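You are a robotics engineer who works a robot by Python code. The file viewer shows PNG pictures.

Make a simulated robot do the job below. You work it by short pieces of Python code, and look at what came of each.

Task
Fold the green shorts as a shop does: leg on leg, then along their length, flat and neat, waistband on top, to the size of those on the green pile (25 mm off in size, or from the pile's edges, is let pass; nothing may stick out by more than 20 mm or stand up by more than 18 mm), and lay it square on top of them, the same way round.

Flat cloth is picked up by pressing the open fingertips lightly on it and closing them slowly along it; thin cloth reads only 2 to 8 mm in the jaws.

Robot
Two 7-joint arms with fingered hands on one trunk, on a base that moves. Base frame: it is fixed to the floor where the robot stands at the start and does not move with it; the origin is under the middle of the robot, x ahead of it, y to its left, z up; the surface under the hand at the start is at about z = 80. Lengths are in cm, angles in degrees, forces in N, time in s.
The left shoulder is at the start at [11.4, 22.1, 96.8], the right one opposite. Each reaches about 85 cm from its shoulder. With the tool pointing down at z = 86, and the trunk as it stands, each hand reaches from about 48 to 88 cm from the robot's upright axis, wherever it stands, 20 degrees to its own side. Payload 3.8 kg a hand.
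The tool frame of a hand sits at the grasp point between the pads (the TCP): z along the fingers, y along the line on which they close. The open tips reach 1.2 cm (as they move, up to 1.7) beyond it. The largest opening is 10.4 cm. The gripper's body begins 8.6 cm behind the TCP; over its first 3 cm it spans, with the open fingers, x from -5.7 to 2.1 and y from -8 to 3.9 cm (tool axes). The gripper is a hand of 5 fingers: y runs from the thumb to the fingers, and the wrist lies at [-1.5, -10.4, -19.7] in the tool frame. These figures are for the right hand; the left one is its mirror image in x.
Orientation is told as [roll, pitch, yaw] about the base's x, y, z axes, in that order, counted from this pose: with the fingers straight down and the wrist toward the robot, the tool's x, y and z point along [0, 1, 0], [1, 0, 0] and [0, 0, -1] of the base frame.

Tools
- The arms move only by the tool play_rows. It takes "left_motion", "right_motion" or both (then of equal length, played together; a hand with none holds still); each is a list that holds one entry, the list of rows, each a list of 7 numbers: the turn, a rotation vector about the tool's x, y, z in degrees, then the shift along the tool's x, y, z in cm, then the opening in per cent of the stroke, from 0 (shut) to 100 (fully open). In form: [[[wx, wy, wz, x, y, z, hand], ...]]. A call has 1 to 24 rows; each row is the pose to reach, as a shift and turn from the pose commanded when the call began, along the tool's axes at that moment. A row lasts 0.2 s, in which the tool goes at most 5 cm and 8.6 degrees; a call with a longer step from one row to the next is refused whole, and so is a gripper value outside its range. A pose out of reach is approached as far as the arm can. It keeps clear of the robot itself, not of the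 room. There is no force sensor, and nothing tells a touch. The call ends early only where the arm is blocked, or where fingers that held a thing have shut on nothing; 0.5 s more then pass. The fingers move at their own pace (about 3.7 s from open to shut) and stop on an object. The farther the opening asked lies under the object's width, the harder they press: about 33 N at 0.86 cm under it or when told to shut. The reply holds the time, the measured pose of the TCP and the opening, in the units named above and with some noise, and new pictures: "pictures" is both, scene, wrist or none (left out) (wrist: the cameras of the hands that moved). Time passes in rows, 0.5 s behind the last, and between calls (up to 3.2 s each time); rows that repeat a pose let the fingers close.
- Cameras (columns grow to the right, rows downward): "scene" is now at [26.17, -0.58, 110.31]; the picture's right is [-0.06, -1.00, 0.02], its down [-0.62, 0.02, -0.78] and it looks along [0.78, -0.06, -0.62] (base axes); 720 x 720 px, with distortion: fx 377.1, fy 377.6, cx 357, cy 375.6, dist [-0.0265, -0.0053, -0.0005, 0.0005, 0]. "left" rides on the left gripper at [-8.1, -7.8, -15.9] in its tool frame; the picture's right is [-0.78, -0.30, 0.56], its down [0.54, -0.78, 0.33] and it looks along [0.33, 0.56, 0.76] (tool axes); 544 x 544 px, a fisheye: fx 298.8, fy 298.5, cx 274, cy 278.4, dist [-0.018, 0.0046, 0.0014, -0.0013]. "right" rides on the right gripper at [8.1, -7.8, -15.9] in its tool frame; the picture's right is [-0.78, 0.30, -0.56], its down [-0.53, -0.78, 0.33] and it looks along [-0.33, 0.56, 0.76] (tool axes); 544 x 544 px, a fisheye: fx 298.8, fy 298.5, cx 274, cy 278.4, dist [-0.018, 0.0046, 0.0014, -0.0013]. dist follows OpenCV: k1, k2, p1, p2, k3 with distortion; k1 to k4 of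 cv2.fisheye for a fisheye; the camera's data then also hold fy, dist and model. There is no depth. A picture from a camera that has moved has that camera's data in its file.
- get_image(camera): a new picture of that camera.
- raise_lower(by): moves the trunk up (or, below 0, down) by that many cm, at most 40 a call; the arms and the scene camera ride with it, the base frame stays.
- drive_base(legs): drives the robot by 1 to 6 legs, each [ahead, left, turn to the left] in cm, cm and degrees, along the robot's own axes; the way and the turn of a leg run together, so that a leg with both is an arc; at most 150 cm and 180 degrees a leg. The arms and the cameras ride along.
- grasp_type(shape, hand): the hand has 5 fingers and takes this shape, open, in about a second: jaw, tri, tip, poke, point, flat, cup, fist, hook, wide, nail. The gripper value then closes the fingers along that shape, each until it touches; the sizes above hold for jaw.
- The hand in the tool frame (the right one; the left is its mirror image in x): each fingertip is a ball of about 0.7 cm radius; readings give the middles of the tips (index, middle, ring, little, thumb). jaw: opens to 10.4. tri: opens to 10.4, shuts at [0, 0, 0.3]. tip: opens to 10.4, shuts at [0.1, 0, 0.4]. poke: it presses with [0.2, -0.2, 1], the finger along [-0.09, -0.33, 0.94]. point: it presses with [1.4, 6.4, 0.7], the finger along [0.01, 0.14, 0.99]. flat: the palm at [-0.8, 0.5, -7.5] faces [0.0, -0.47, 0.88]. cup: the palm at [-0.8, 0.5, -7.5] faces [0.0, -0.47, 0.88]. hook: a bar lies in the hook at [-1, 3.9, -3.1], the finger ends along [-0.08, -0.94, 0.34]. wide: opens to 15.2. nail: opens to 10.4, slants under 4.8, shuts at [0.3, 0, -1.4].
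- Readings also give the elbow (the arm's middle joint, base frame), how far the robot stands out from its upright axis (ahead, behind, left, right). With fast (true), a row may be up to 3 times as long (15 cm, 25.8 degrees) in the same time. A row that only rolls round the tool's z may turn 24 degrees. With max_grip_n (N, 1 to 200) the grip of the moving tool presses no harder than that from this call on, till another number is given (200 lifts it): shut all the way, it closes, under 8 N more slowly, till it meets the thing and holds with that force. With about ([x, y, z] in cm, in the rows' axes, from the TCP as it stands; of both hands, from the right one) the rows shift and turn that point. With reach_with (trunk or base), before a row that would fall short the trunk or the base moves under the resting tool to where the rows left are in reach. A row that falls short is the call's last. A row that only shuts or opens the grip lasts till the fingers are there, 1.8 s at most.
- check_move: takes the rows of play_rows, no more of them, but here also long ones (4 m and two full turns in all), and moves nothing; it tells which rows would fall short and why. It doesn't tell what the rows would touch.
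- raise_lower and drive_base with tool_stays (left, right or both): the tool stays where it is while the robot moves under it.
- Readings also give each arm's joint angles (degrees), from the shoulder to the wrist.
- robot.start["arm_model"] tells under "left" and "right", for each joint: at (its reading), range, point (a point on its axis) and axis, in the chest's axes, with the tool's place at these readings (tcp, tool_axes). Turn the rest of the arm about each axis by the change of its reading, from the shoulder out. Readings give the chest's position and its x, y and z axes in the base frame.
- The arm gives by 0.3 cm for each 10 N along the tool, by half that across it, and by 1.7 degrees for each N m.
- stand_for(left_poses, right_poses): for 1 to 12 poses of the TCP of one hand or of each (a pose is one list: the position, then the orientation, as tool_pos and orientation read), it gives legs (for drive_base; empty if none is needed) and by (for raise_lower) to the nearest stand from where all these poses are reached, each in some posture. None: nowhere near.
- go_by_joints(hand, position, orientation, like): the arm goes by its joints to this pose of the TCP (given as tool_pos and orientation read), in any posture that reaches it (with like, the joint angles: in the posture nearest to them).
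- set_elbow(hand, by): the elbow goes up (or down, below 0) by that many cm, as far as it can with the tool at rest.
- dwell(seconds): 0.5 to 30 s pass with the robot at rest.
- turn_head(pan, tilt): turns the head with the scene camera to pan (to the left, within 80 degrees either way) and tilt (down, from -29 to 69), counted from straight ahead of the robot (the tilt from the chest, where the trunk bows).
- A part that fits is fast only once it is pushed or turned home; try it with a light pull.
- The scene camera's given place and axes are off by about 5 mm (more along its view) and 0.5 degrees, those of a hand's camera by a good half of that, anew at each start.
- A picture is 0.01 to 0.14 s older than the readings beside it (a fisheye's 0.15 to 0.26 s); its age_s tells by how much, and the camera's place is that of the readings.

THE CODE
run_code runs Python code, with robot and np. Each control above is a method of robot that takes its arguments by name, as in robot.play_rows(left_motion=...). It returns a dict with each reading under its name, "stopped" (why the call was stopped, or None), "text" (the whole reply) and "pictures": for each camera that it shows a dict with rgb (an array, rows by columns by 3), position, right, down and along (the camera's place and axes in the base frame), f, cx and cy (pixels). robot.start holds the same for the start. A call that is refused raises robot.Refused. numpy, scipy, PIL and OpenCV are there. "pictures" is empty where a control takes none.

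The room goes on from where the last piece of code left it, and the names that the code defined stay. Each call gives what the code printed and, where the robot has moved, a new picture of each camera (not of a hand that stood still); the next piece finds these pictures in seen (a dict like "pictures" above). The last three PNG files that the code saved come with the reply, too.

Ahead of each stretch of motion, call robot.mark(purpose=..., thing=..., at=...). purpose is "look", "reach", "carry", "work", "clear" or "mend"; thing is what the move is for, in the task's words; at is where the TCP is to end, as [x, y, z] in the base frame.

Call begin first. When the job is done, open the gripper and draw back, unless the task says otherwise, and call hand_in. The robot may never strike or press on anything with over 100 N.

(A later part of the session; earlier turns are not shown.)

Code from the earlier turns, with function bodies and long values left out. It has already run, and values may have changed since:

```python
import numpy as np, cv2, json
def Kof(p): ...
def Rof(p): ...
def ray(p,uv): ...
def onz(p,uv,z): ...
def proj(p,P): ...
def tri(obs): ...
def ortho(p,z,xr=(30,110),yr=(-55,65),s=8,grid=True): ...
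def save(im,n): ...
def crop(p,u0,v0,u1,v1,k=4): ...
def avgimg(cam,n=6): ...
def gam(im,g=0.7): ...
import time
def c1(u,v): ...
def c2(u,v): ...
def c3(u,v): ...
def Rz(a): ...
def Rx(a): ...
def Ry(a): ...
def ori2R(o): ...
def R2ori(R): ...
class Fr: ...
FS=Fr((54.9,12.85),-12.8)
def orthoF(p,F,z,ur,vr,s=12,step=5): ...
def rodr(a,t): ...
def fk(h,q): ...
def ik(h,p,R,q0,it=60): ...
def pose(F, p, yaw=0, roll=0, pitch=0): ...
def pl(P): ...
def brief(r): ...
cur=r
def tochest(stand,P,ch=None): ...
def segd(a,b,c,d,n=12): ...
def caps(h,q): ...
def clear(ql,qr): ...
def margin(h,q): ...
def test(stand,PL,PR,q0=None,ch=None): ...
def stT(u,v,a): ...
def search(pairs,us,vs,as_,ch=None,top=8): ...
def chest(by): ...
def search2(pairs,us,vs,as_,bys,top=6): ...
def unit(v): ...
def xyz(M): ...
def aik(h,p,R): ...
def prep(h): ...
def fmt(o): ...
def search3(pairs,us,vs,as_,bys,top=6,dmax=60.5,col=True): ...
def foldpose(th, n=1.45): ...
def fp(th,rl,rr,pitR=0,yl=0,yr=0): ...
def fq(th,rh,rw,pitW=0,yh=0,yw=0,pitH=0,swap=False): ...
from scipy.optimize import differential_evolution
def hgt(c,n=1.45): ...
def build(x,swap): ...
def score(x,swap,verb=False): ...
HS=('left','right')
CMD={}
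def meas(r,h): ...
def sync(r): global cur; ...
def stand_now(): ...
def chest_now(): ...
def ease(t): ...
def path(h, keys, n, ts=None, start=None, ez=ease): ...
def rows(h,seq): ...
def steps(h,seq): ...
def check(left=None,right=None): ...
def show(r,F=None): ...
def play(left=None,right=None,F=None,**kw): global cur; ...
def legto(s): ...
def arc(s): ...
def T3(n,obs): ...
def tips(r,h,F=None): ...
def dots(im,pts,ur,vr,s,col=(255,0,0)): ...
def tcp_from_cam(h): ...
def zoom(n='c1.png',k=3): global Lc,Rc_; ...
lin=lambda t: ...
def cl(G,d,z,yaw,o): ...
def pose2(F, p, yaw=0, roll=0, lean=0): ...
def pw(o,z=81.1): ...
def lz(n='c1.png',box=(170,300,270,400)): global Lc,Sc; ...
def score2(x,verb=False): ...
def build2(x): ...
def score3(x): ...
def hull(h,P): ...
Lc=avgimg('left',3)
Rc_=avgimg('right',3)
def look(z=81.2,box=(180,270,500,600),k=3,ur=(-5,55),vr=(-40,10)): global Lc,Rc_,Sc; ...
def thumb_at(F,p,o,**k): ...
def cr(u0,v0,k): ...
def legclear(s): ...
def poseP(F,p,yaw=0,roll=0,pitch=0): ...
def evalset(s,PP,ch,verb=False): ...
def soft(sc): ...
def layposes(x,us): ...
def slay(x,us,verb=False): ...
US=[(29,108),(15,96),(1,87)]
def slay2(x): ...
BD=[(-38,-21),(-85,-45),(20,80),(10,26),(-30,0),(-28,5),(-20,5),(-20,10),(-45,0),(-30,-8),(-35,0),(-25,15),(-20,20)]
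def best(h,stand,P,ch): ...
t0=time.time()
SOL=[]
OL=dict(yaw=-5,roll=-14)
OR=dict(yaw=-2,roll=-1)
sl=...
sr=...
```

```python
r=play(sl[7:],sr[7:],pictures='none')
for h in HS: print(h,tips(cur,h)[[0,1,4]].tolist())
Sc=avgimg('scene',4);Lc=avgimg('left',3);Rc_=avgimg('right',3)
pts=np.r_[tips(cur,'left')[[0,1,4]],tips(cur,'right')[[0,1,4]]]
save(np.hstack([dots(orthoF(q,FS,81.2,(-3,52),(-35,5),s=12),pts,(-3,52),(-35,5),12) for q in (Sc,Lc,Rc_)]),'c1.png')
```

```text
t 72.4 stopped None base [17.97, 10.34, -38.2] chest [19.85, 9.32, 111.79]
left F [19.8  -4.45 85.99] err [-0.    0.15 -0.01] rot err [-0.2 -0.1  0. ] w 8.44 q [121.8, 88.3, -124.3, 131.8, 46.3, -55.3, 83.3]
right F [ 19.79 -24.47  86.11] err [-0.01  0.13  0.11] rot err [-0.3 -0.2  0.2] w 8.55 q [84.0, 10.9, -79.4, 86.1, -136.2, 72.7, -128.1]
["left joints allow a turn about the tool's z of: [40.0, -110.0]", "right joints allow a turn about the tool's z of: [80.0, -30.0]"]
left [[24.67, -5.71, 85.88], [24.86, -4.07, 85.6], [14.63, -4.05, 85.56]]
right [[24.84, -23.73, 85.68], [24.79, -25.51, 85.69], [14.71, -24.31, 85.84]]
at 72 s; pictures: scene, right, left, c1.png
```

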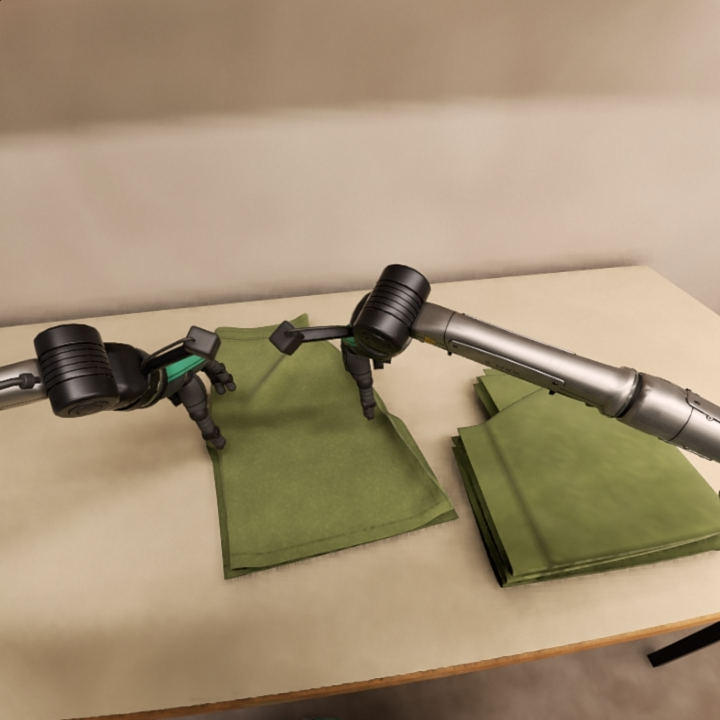

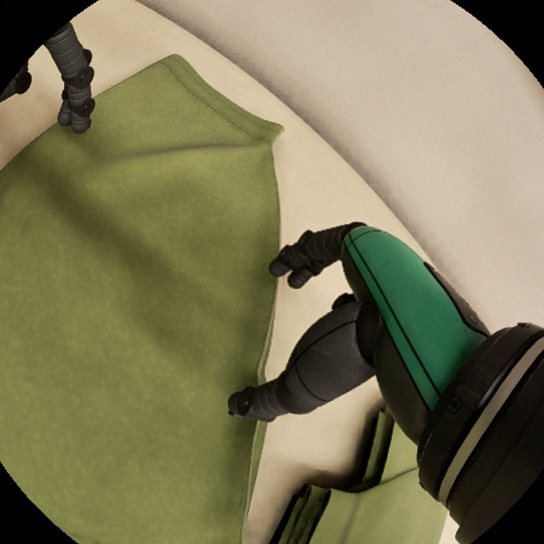

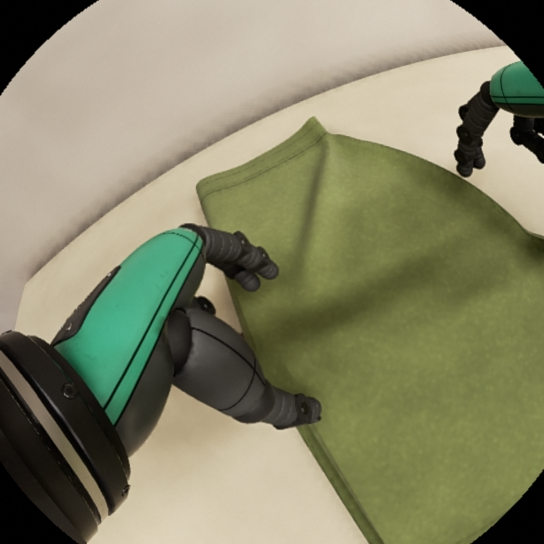

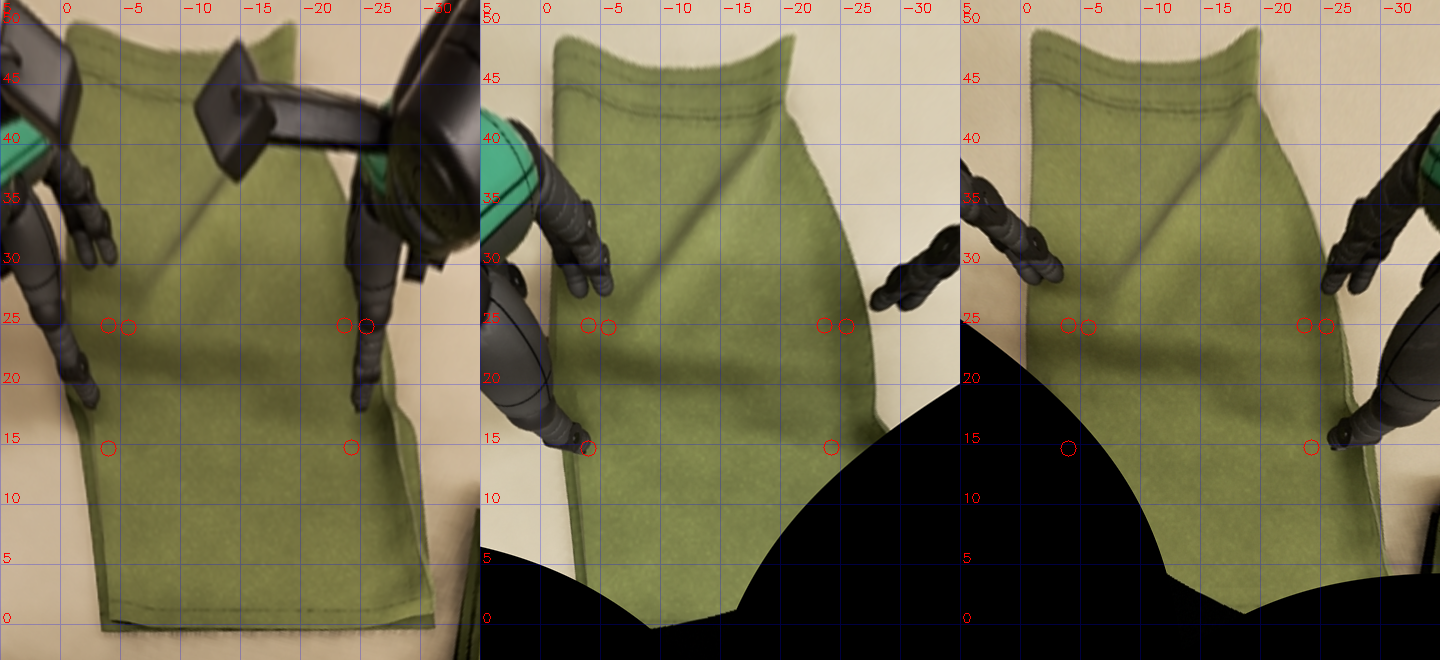

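```python
OL=dict(yaw=-3,roll=-15);OR=dict(yaw=0,roll=1);GL=[19.8,-5.1];GR=[19.8,-24.5]
sl=path('left',[(pose2(FS,[*GL,81.3],**OL),82)],8);sr=path('right',[(pose2(FS,[*GR,81.2],**OR),82)],8)
r=play(sl+sl[-1:],sr+sr[-1:],pictures='none')
for h in HS: print(h,tips(cur,h)[[0,1,4]].tolist())
robot.mark(purpose="work",thing="green shorts: pinch both legs at the fold line",at=list(FS.w([*GR,81.3]).round(1)))
r=play(path('left',[(CMD['left'],40)],11,ez=lin),path('right',[(CMD['right'],40)],11,ez=lin),pictures='none')
for h in HS: print(h,tips(cur,h)[[0,1,4]].tolist())
def zz():
    global Sc,Lc,Rc_
    Sc=avgimg('scene',4);Lc=avgimg('left',3);Rc_=avgimg('right',3)
    save(np.hstack([gam(crop(Lc,180,200,420,500,3),0.6),gam(crop(Rc_,130,200,370,500,3),0.6)]),'c1.png')
    save(gam(crop(Sc,170,300,490,600,3)),'c2.png')
zz()
```

```text
t 74.7 stopped None base [17.97, 10.34, -38.2] chest [19.8, 9.32, 111.79]
left F [19.82 -4.99 81.49] err [0.02 0.11 0.19] rot err [-0.2 -0.2  0.1] w 8.58 q [115.3, 84.1, -126.9, 129.0, 36.8, -51.0, 94.1]
right F [ 19.77 -24.39  81.39] err [-0.03  0.11  0.19] rot err [-0.1 -0.2 -0. ] w 8.55 q [79.9, 11.9, -81.8, 84.1, -137.9, 65.5, -128.9]
["left joints allow a turn about the tool's z of: [30.0, -120.0]", "right joints allow a turn about the tool's z of: [80.0, -30.0]"]
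left [[24.72, -6.08, 81.37], [24.86, -4.45, 81.06], [14.64, -4.77, 81.09]]
right [[24.8, -23.47, 80.99], [24.8, -25.25, 80.93], [14.68, -24.37, 81.12]]
t 81.1 stopped None base [17.97, 10.34, -38.2] chest [19.77, 9.31, 111.79]
left F [19.74 -5.02 81.59] err [-0.06  0.08  0.29] rot err [-0.1 -0.3 -0. ] w 4.37 q [115.3, 84.1, -126.8, 129.2, 36.8, -51.1, 94.1]
right F [ 19.74 -24.41  81.46] err [-0.06  0.09  0.26] rot err [-0.  -0.2  0. ] w 4.37 q [79.9, 11.9, -81.7, 84.1, -137.7, 65.5, -129.0]
["left joints allow a turn about the tool's z of: [30.0, -120.0]", "right joints allow a turn about the tool's z of: [80.0, -30.0]"]
left [[22.52, -6.17, 81.51], [22.51, -4.38, 81.04], [16.51, -4.98, 81.17]]
right [[22.65, -23.51, 81.07], [22.61, -25.24, 81.05], [16.73, -24.47, 81.15]]
at 81 s; pictures: scene, right, left, c1.png, c2.png
```

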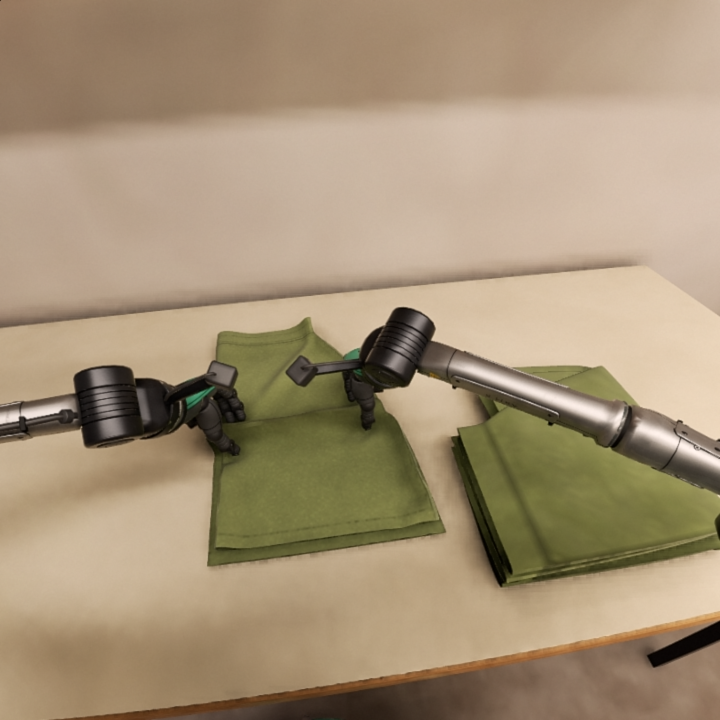

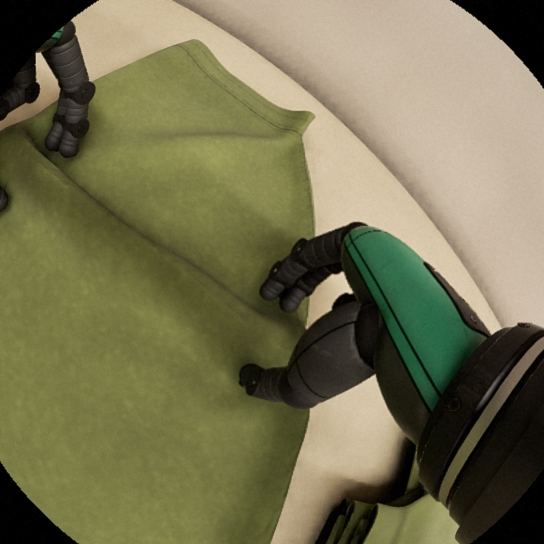

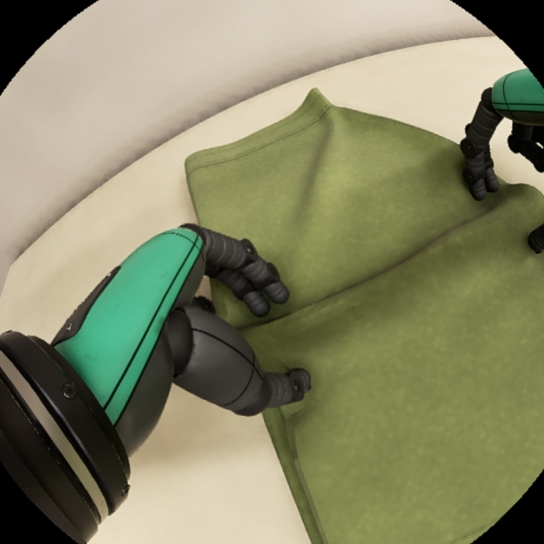

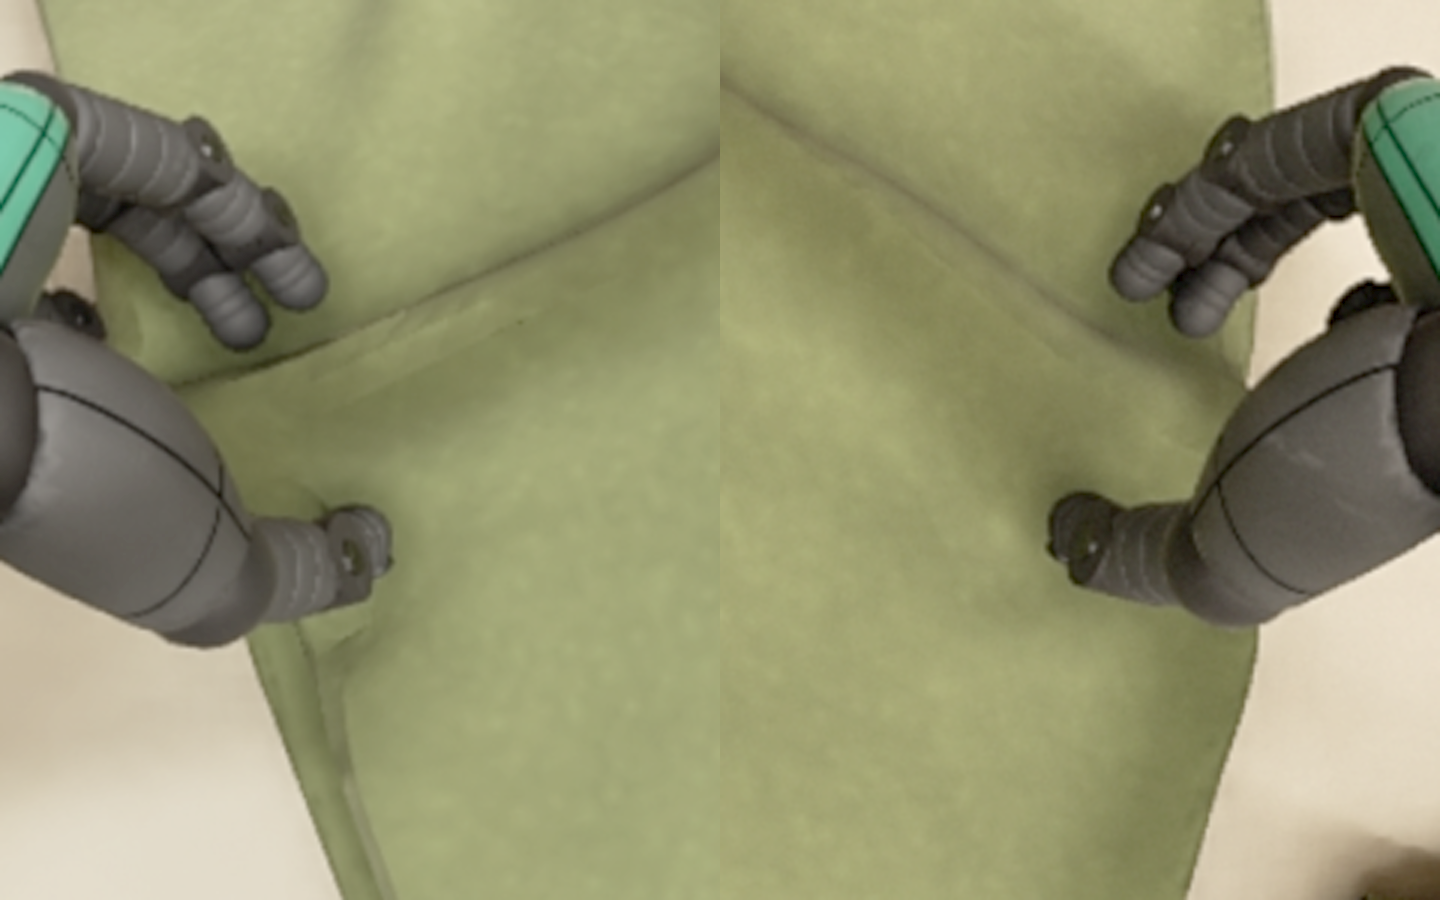

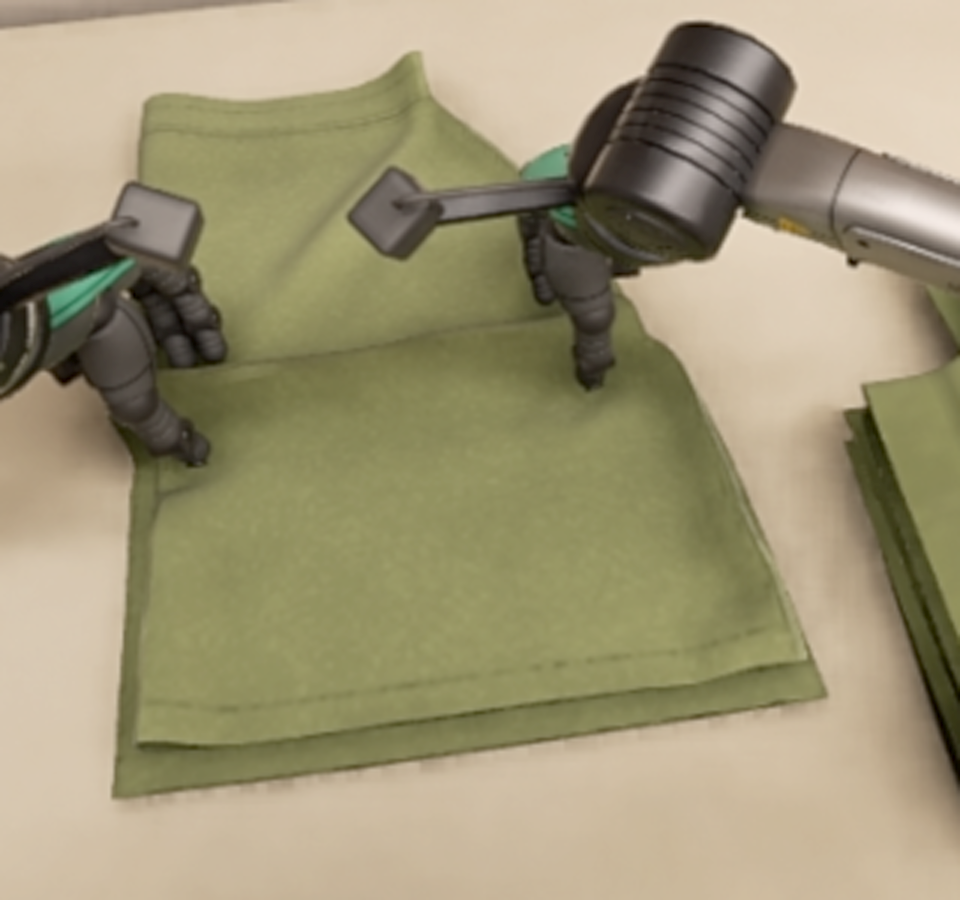

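```python
save(np.hstack([orthoF(q,FS,80.8,(-3,52),(-35,5),s=12) for q in (Sc,Lc,Rc_)]),'c1.png')
```

```text
at 81 s; pictures: c1.png
```

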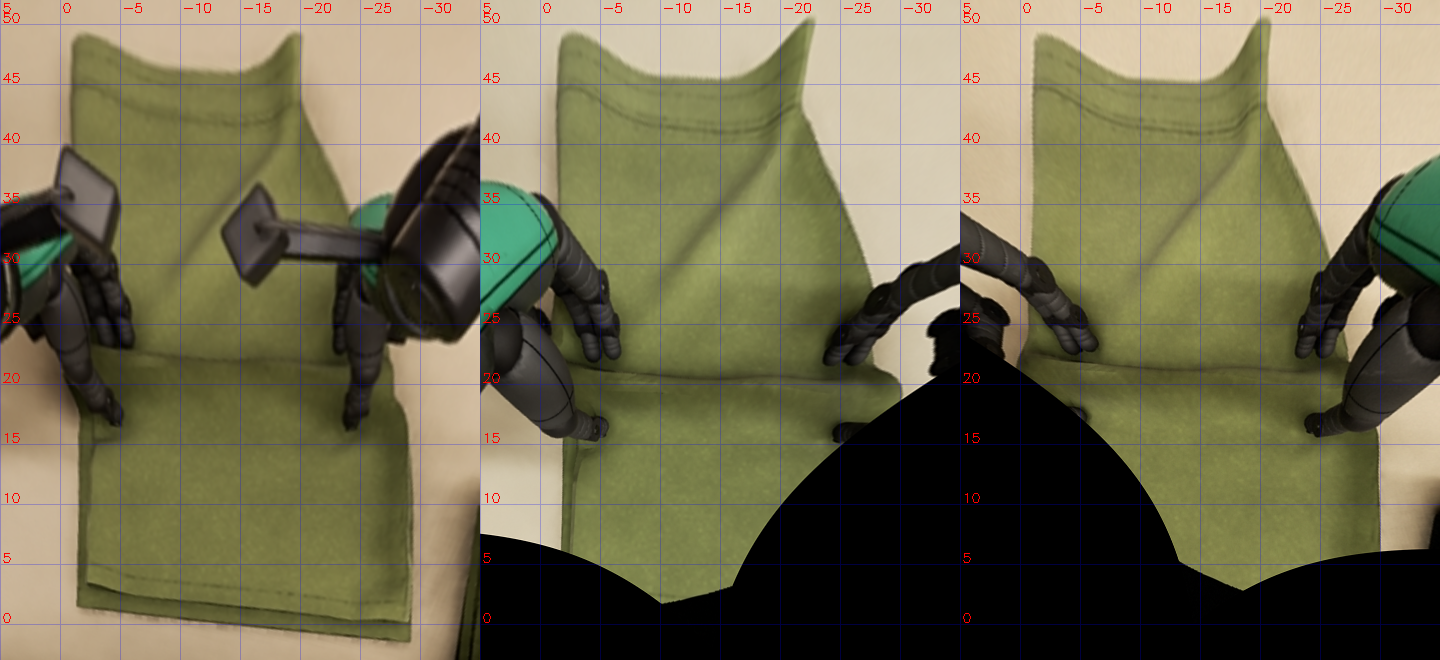

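```python
robot.mark(purpose="mend",thing="green shorts: reset the right thumb on the fold line",at=list(FS.w([19.7,-24.5,81.2]).round(1)))
def finger_at(F,p,o,**k):
    P,R=pose2(F,p,**k);return (P-R@[0,(0.8+0.0515*o),0.4],R)
FA=[22.68,-24.5,80.85]
def fa(o,ln,dz=0): return (finger_at(FS,[FA[0],FA[1],FA[2]+dz],o,lean=ln,**OR),o)
sr=path('right',[fa(40,9),fa(67,7),fa(67,-2.2,0.02)],13,ts=[0.22,0.7,1],ez=lin)
r=play(None,sr+sr[-1:],pictures='none');print(tips(cur,'right')[[0,1,4]].tolist())
r=play(None,path('right',[fa(40,-3,0.02)],9,ez=lin),pictures='none');print(tips(cur,'right')[[0,1,4]].tolist())
zz();save(np.hstack([orthoF(q,FS,80.8,(-3,52),(-35,5),s=12) for q in (Sc,Lc,Rc_)]),'c3.png')
```

```text
t 84.4 stopped None base [17.97, 10.34, -38.2] chest [19.74, 9.35, 111.95]
left F [19.81 -5.   81.54] err [0.01 0.1  0.24] rot err [-0.1 -0.4 -0. ] w 2.81 q [115.0, 83.9, -127.0, 128.9, 36.2, -50.9, 94.5]
right F [ 18.3  -24.4   81.39] err [-0.12  0.11  0.28] rot err [0.1 0.2 0. ] w 5.07 q [78.0, 14.8, -81.7, 89.6, -141.4, 65.9, -126.2]
["right joints allow a turn about the tool's z of: [90.0, -30.0]"]
[[21.66, -23.6, 81.15], [21.73, -25.32, 81.19], [15.55, -24.42, 81.04]]
t 86.7 stopped None base [17.97, 10.34, -38.2] chest [19.76, 9.34, 111.96]
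left F [19.83 -5.   81.54] err [0.03 0.1  0.24] rot err [-0.1 -0.4  0.1] w 2.81 q [115.0, 83.9, -127.0, 128.9, 36.3, -50.9, 94.5]
right F [ 19.82 -24.45  81.49] err [0.02 0.06 0.37] rot err [-0.   0.1  0. ] w 4.29 q [78.5, 13.1, -81.6, 86.1, -141.4, 64.1, -127.3]
["right joints allow a turn about the tool's z of: [90.0, -30.0]"]
[[22.78, -23.56, 81.21], [22.83, -25.37, 81.29], [16.85, -24.43, 81.03]]
at 87 s; pictures: scene, left, c1.png, c2.png, c3.png
```

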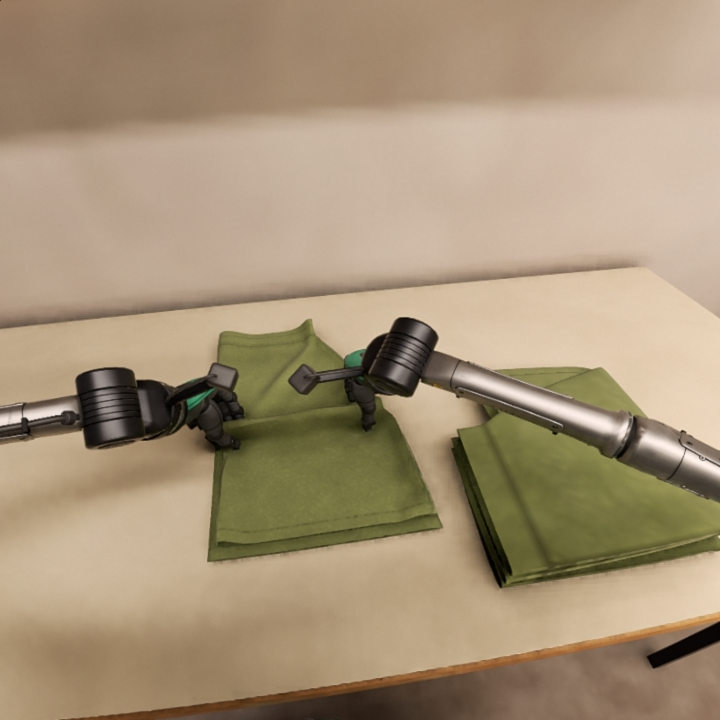

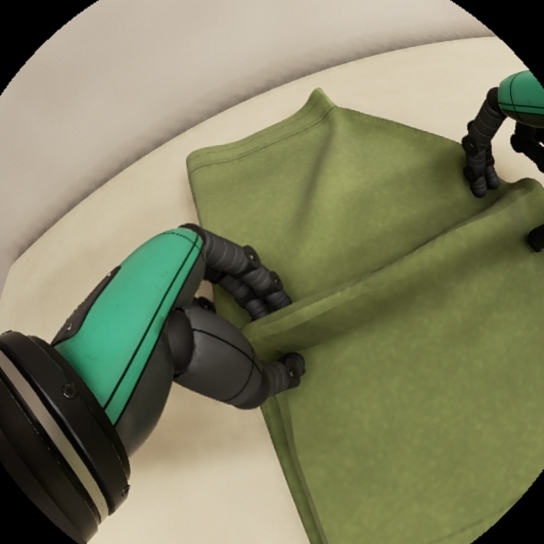

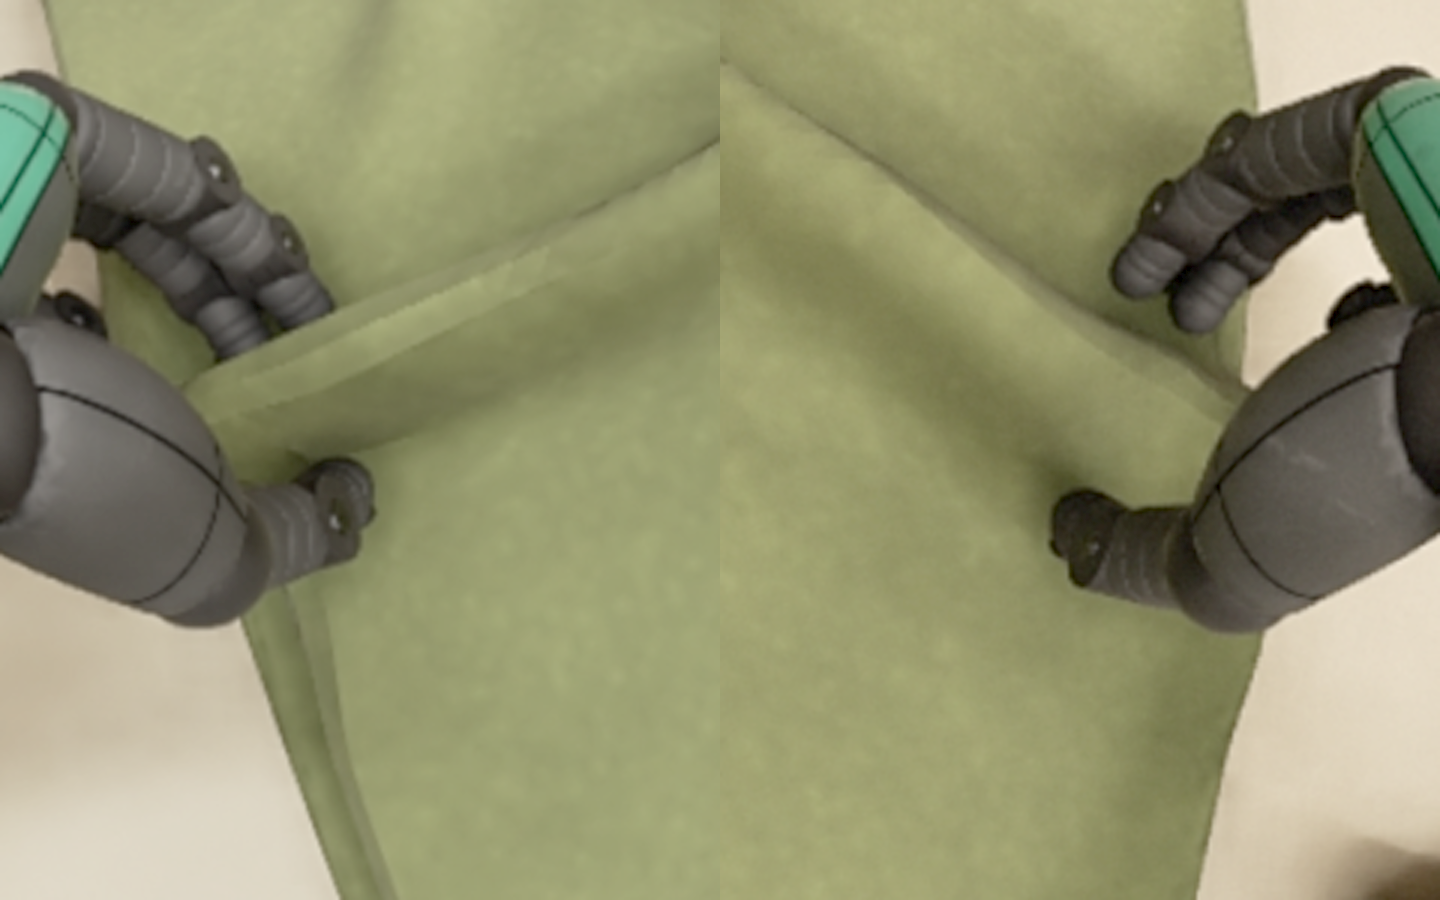

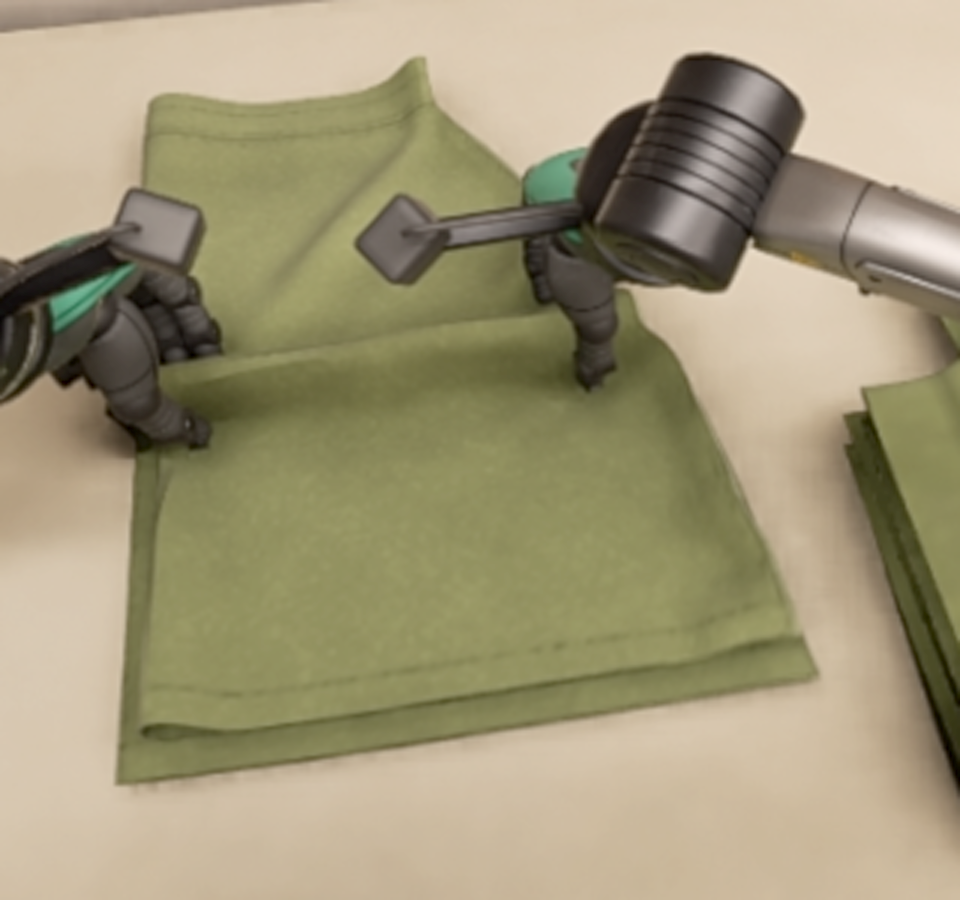

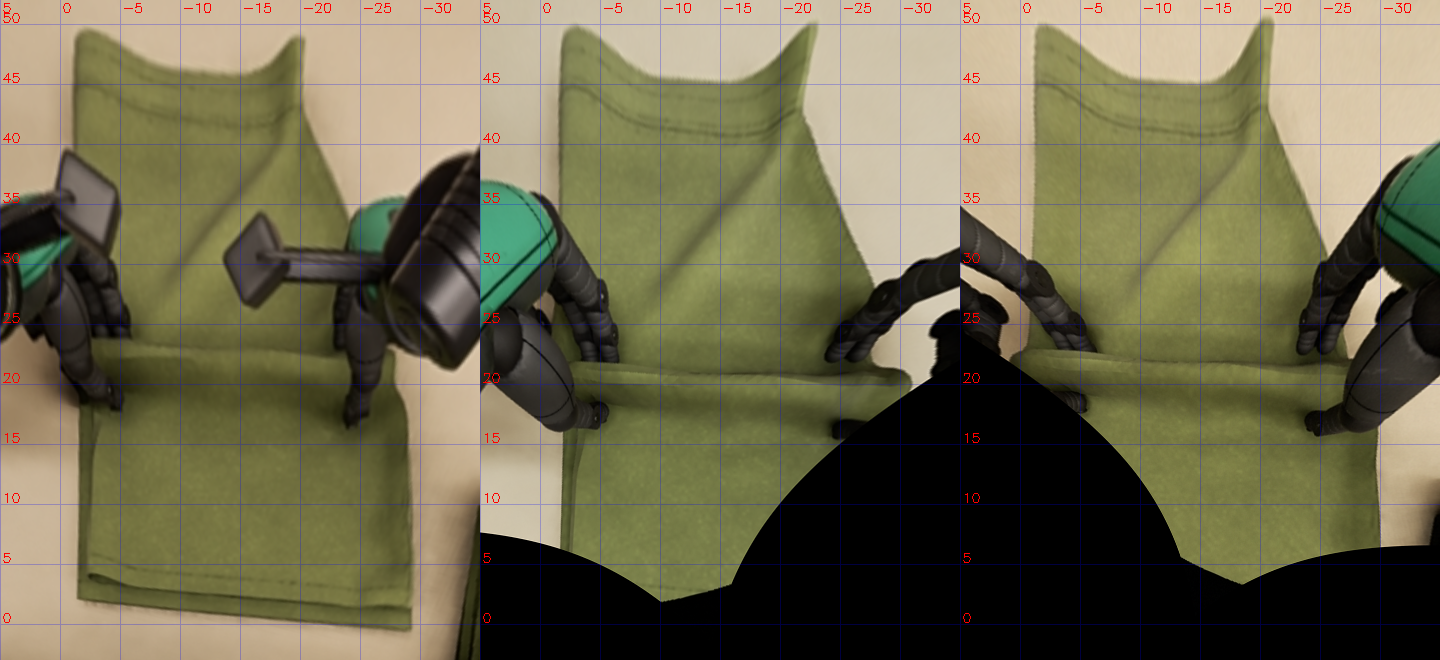

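```python
robot.mark(purpose="work",thing="green shorts: pinch both legs at the fold line",at=list(FS.w([19.9,-24.5,81.2]).round(1)))
PRc=pose2(FS,[19.9,-24.5,81.12],lean=-1.3,**OR);PLc=pose2(FS,[19.8,-5.1,81.25],**OL)
sr=path('right',[(PRc,26),(PRc,0)],12,ts=[0.33,1],ez=lin)
sl=path('left',[(PLc,26),(PLc,0)],12,ts=[0.33,1],start=(CMD['left'],26),ez=lin)
r=play(sl+sl[-1:],sr+sr[-1:],pictures='none')
for h in HS: print(h,r[h+'_fingertips'],tips(cur,h)[[0,1,4]].tolist())
zz();save(np.hstack([orthoF(q,FS,80.8,(-3,52),(-35,5),s=12) for q in (Sc,Lc,Rc_)]),'c3.png')
```

```text
t 90.4 stopped None base [17.96, 10.35, -38.1] chest [19.71, 9.38, 111.95]
left F [19.74 -4.98 81.6 ] err [-0.06  0.12  0.35] rot err [-0.2 -0.4 -0. ] w 0.67 q [115.0, 84.0, -127.0, 128.9, 36.3, -50.8, 94.4]
right F [ 19.83 -24.2   81.37] err [-0.07  0.3   0.25] rot err [ 0.1 -0.3  0.2] w 0.85 q [78.8, 12.2, -81.5, 84.7, -139.7, 64.5, -128.4]
["left joints allow a turn about the tool's z of: [30.0, -120.0]", "right joints allow a turn about the tool's z of: [80.0, -30.0]"]
left [[-0.98, 1.06, 0.39], [0.77, 1.16, 0.37], [2.52, -0.54, -6.63], [3.71, -0.59, -7.09], [-0.35, -0.74, 0.18]] [[20.75, -6.08, 81.5], [20.95, -4.39, 81.07], [18.99, -5.33, 81.5]]
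right [[0.21, 1.41, 0.39], [-1.23, 0.98, 0.22], [-2.47, -0.4, -6.54], [-3.65, -0.6, -6.99], [0.13, -0.42, 0.21]] [[21.25, -23.97, 81.02], [20.82, -25.42, 81.15], [19.42, -24.06, 81.15]]
at 91 s; pictures: scene, right, left, c1.png, c2.png, c3.png
```

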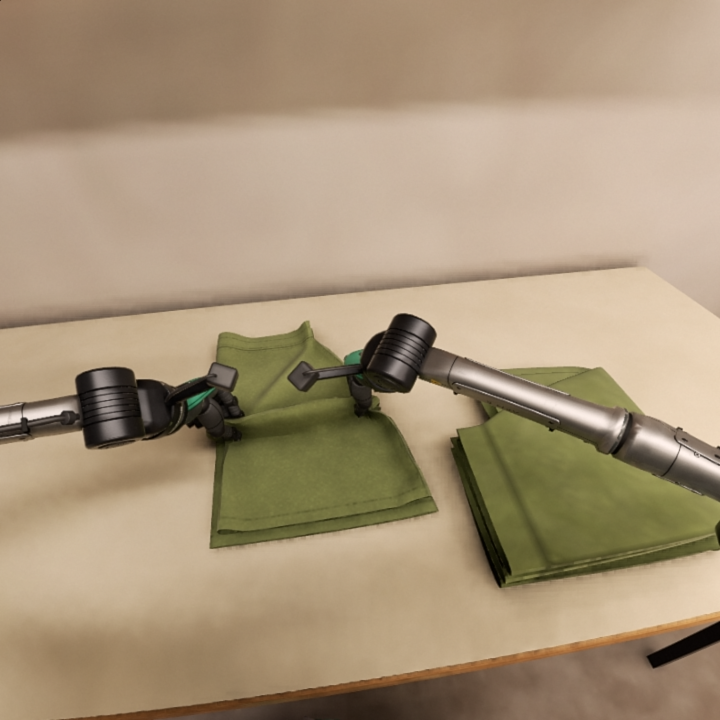

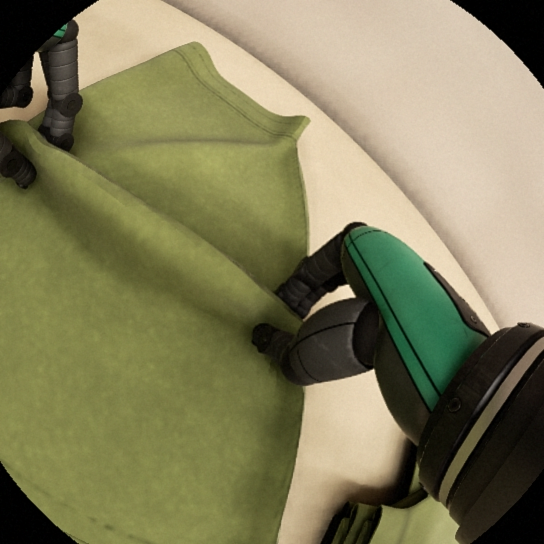

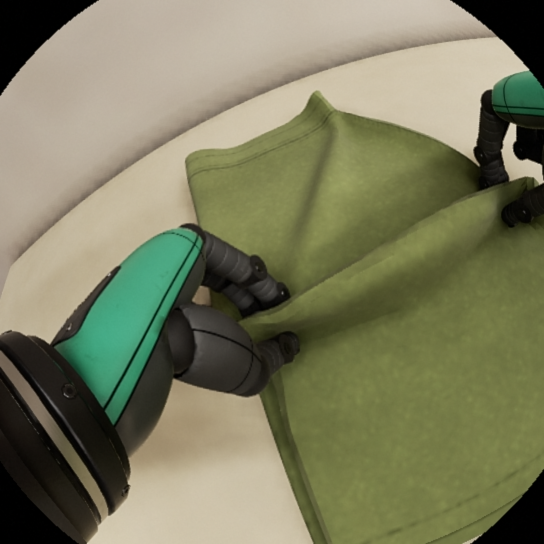

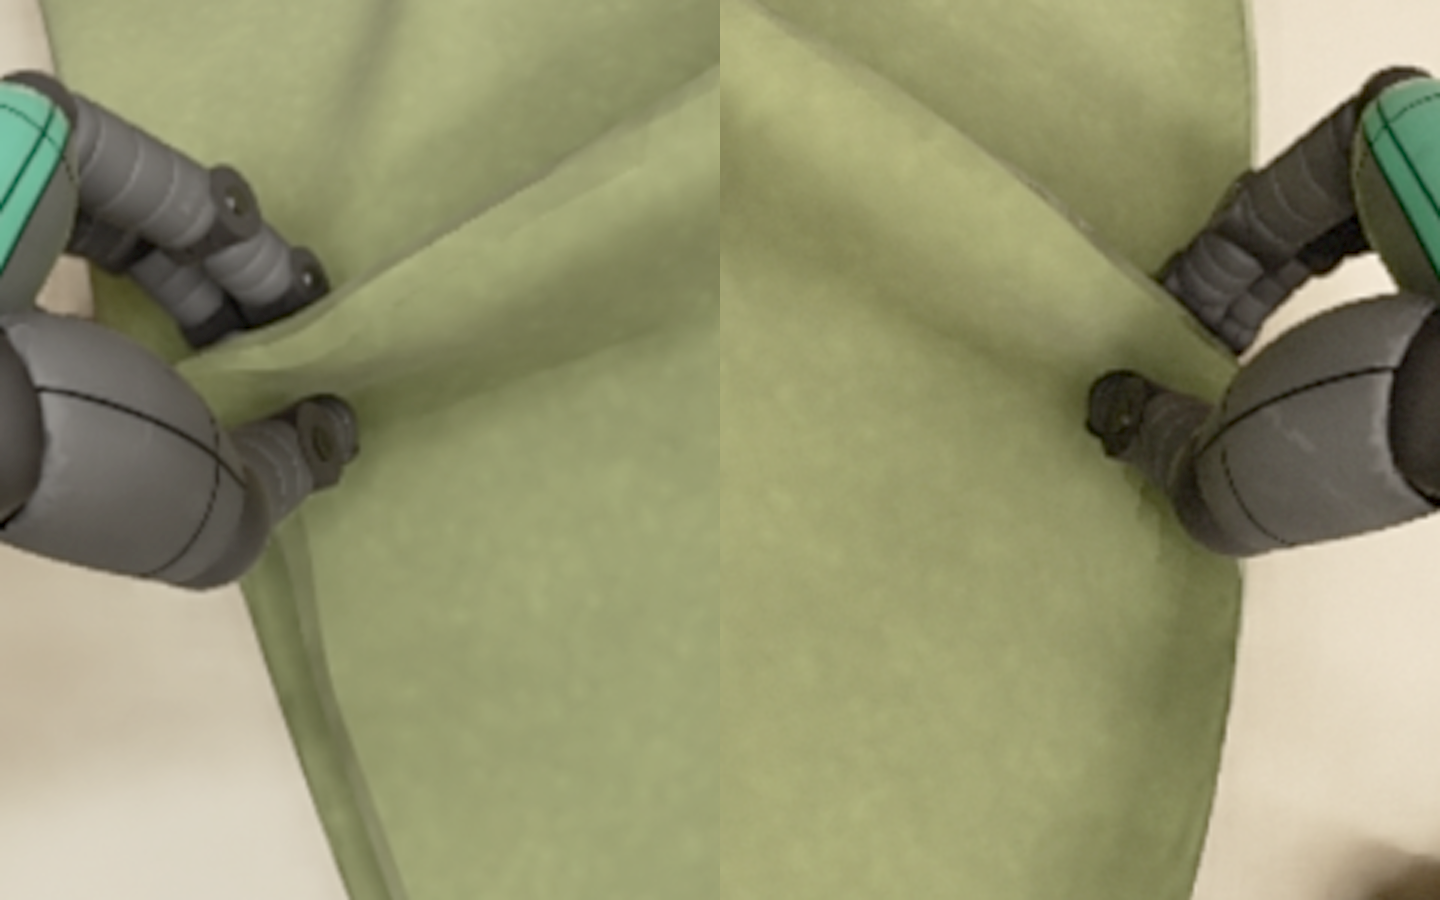

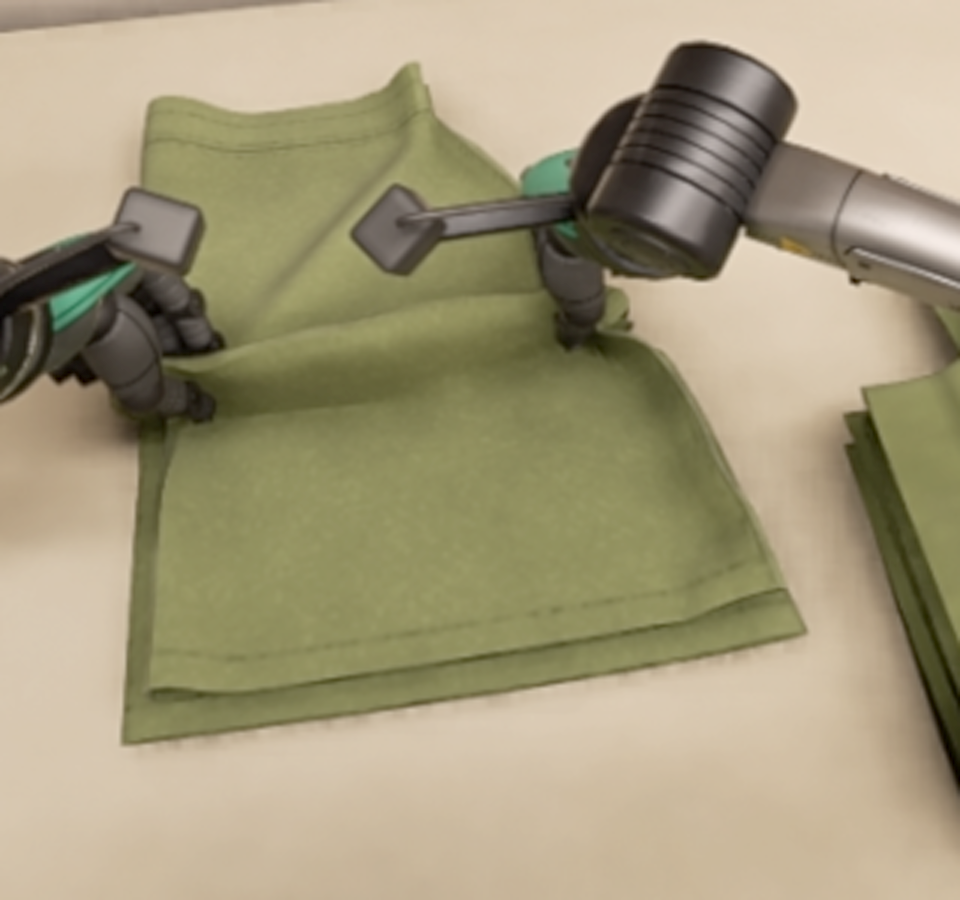

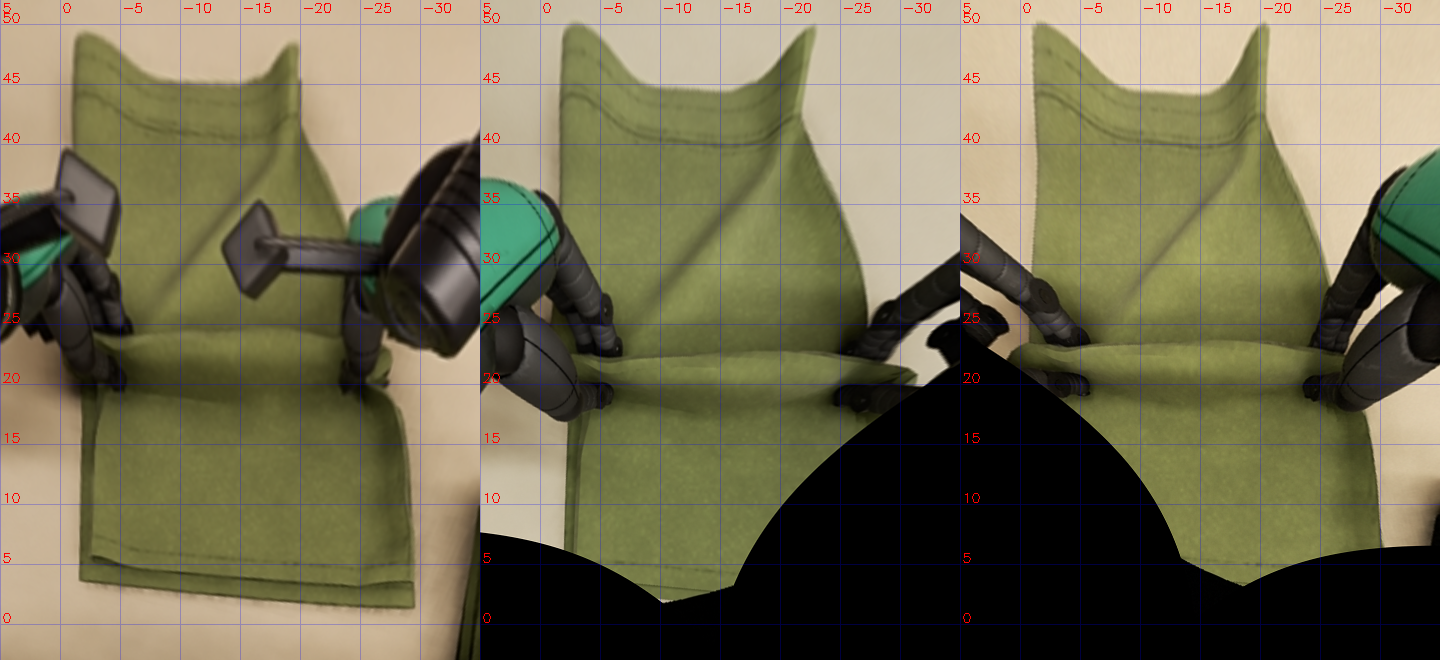

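```python
robot.mark(purpose="work",thing="green shorts: fold along their length by lifting the fold line",at=list(FS.w([22,-26,111]).round(1)))
sl=path('left',[(pose2(FS,[20.3,-5.0,90.5],**OL),0)],12);sr=path('right',[(pose2(FS,[20.4,-24.4,90.3],lean=-1.3,**OR),0)],12)
r=play(sl,sr,pictures='none')
for h in HS: print(h,r[h+'_fingertips'])
zz()
```

```text
t 93.7 stopped None base [17.97, 10.34, -38.2] chest [19.86, 9.3, 111.87]
left F [20.3  -4.9  90.47] err [ 0.    0.1  -0.03] rot err [-0.  -0.2 -0. ] w 0.55 q [122.1, 88.2, -116.1, 132.2, 54.0, -61.0, 81.2]
right F [ 20.39 -24.28  90.32] err [-0.01  0.12  0.02] rot err [ 0.  -0.1  0.1] w 0.7 q [86.2, 11.5, -75.7, 86.6, -132.3, 73.0, -131.4]
["left joints allow a turn about the tool's z of: [220.0, -110.0]", "right joints allow a turn about the tool's z of: [80.0, -30.0]"]
left [[-0.93, 1.2, 0.36], [0.93, 0.96, 0.29], [2.52, -0.54, -6.63], [3.71, -0.59, -7.09], [-0.16, -0.76, 0.13]]
right [[0.31, 1.28, 0.44], [-0.7, 0.93, 0.22], [-2.47, -0.4, -6.54], [-3.65, -0.6, -6.99], [0.37, -0.44, 0.16]]
at 94 s; pictures: scene, right, left, c1.png, c2.png
```

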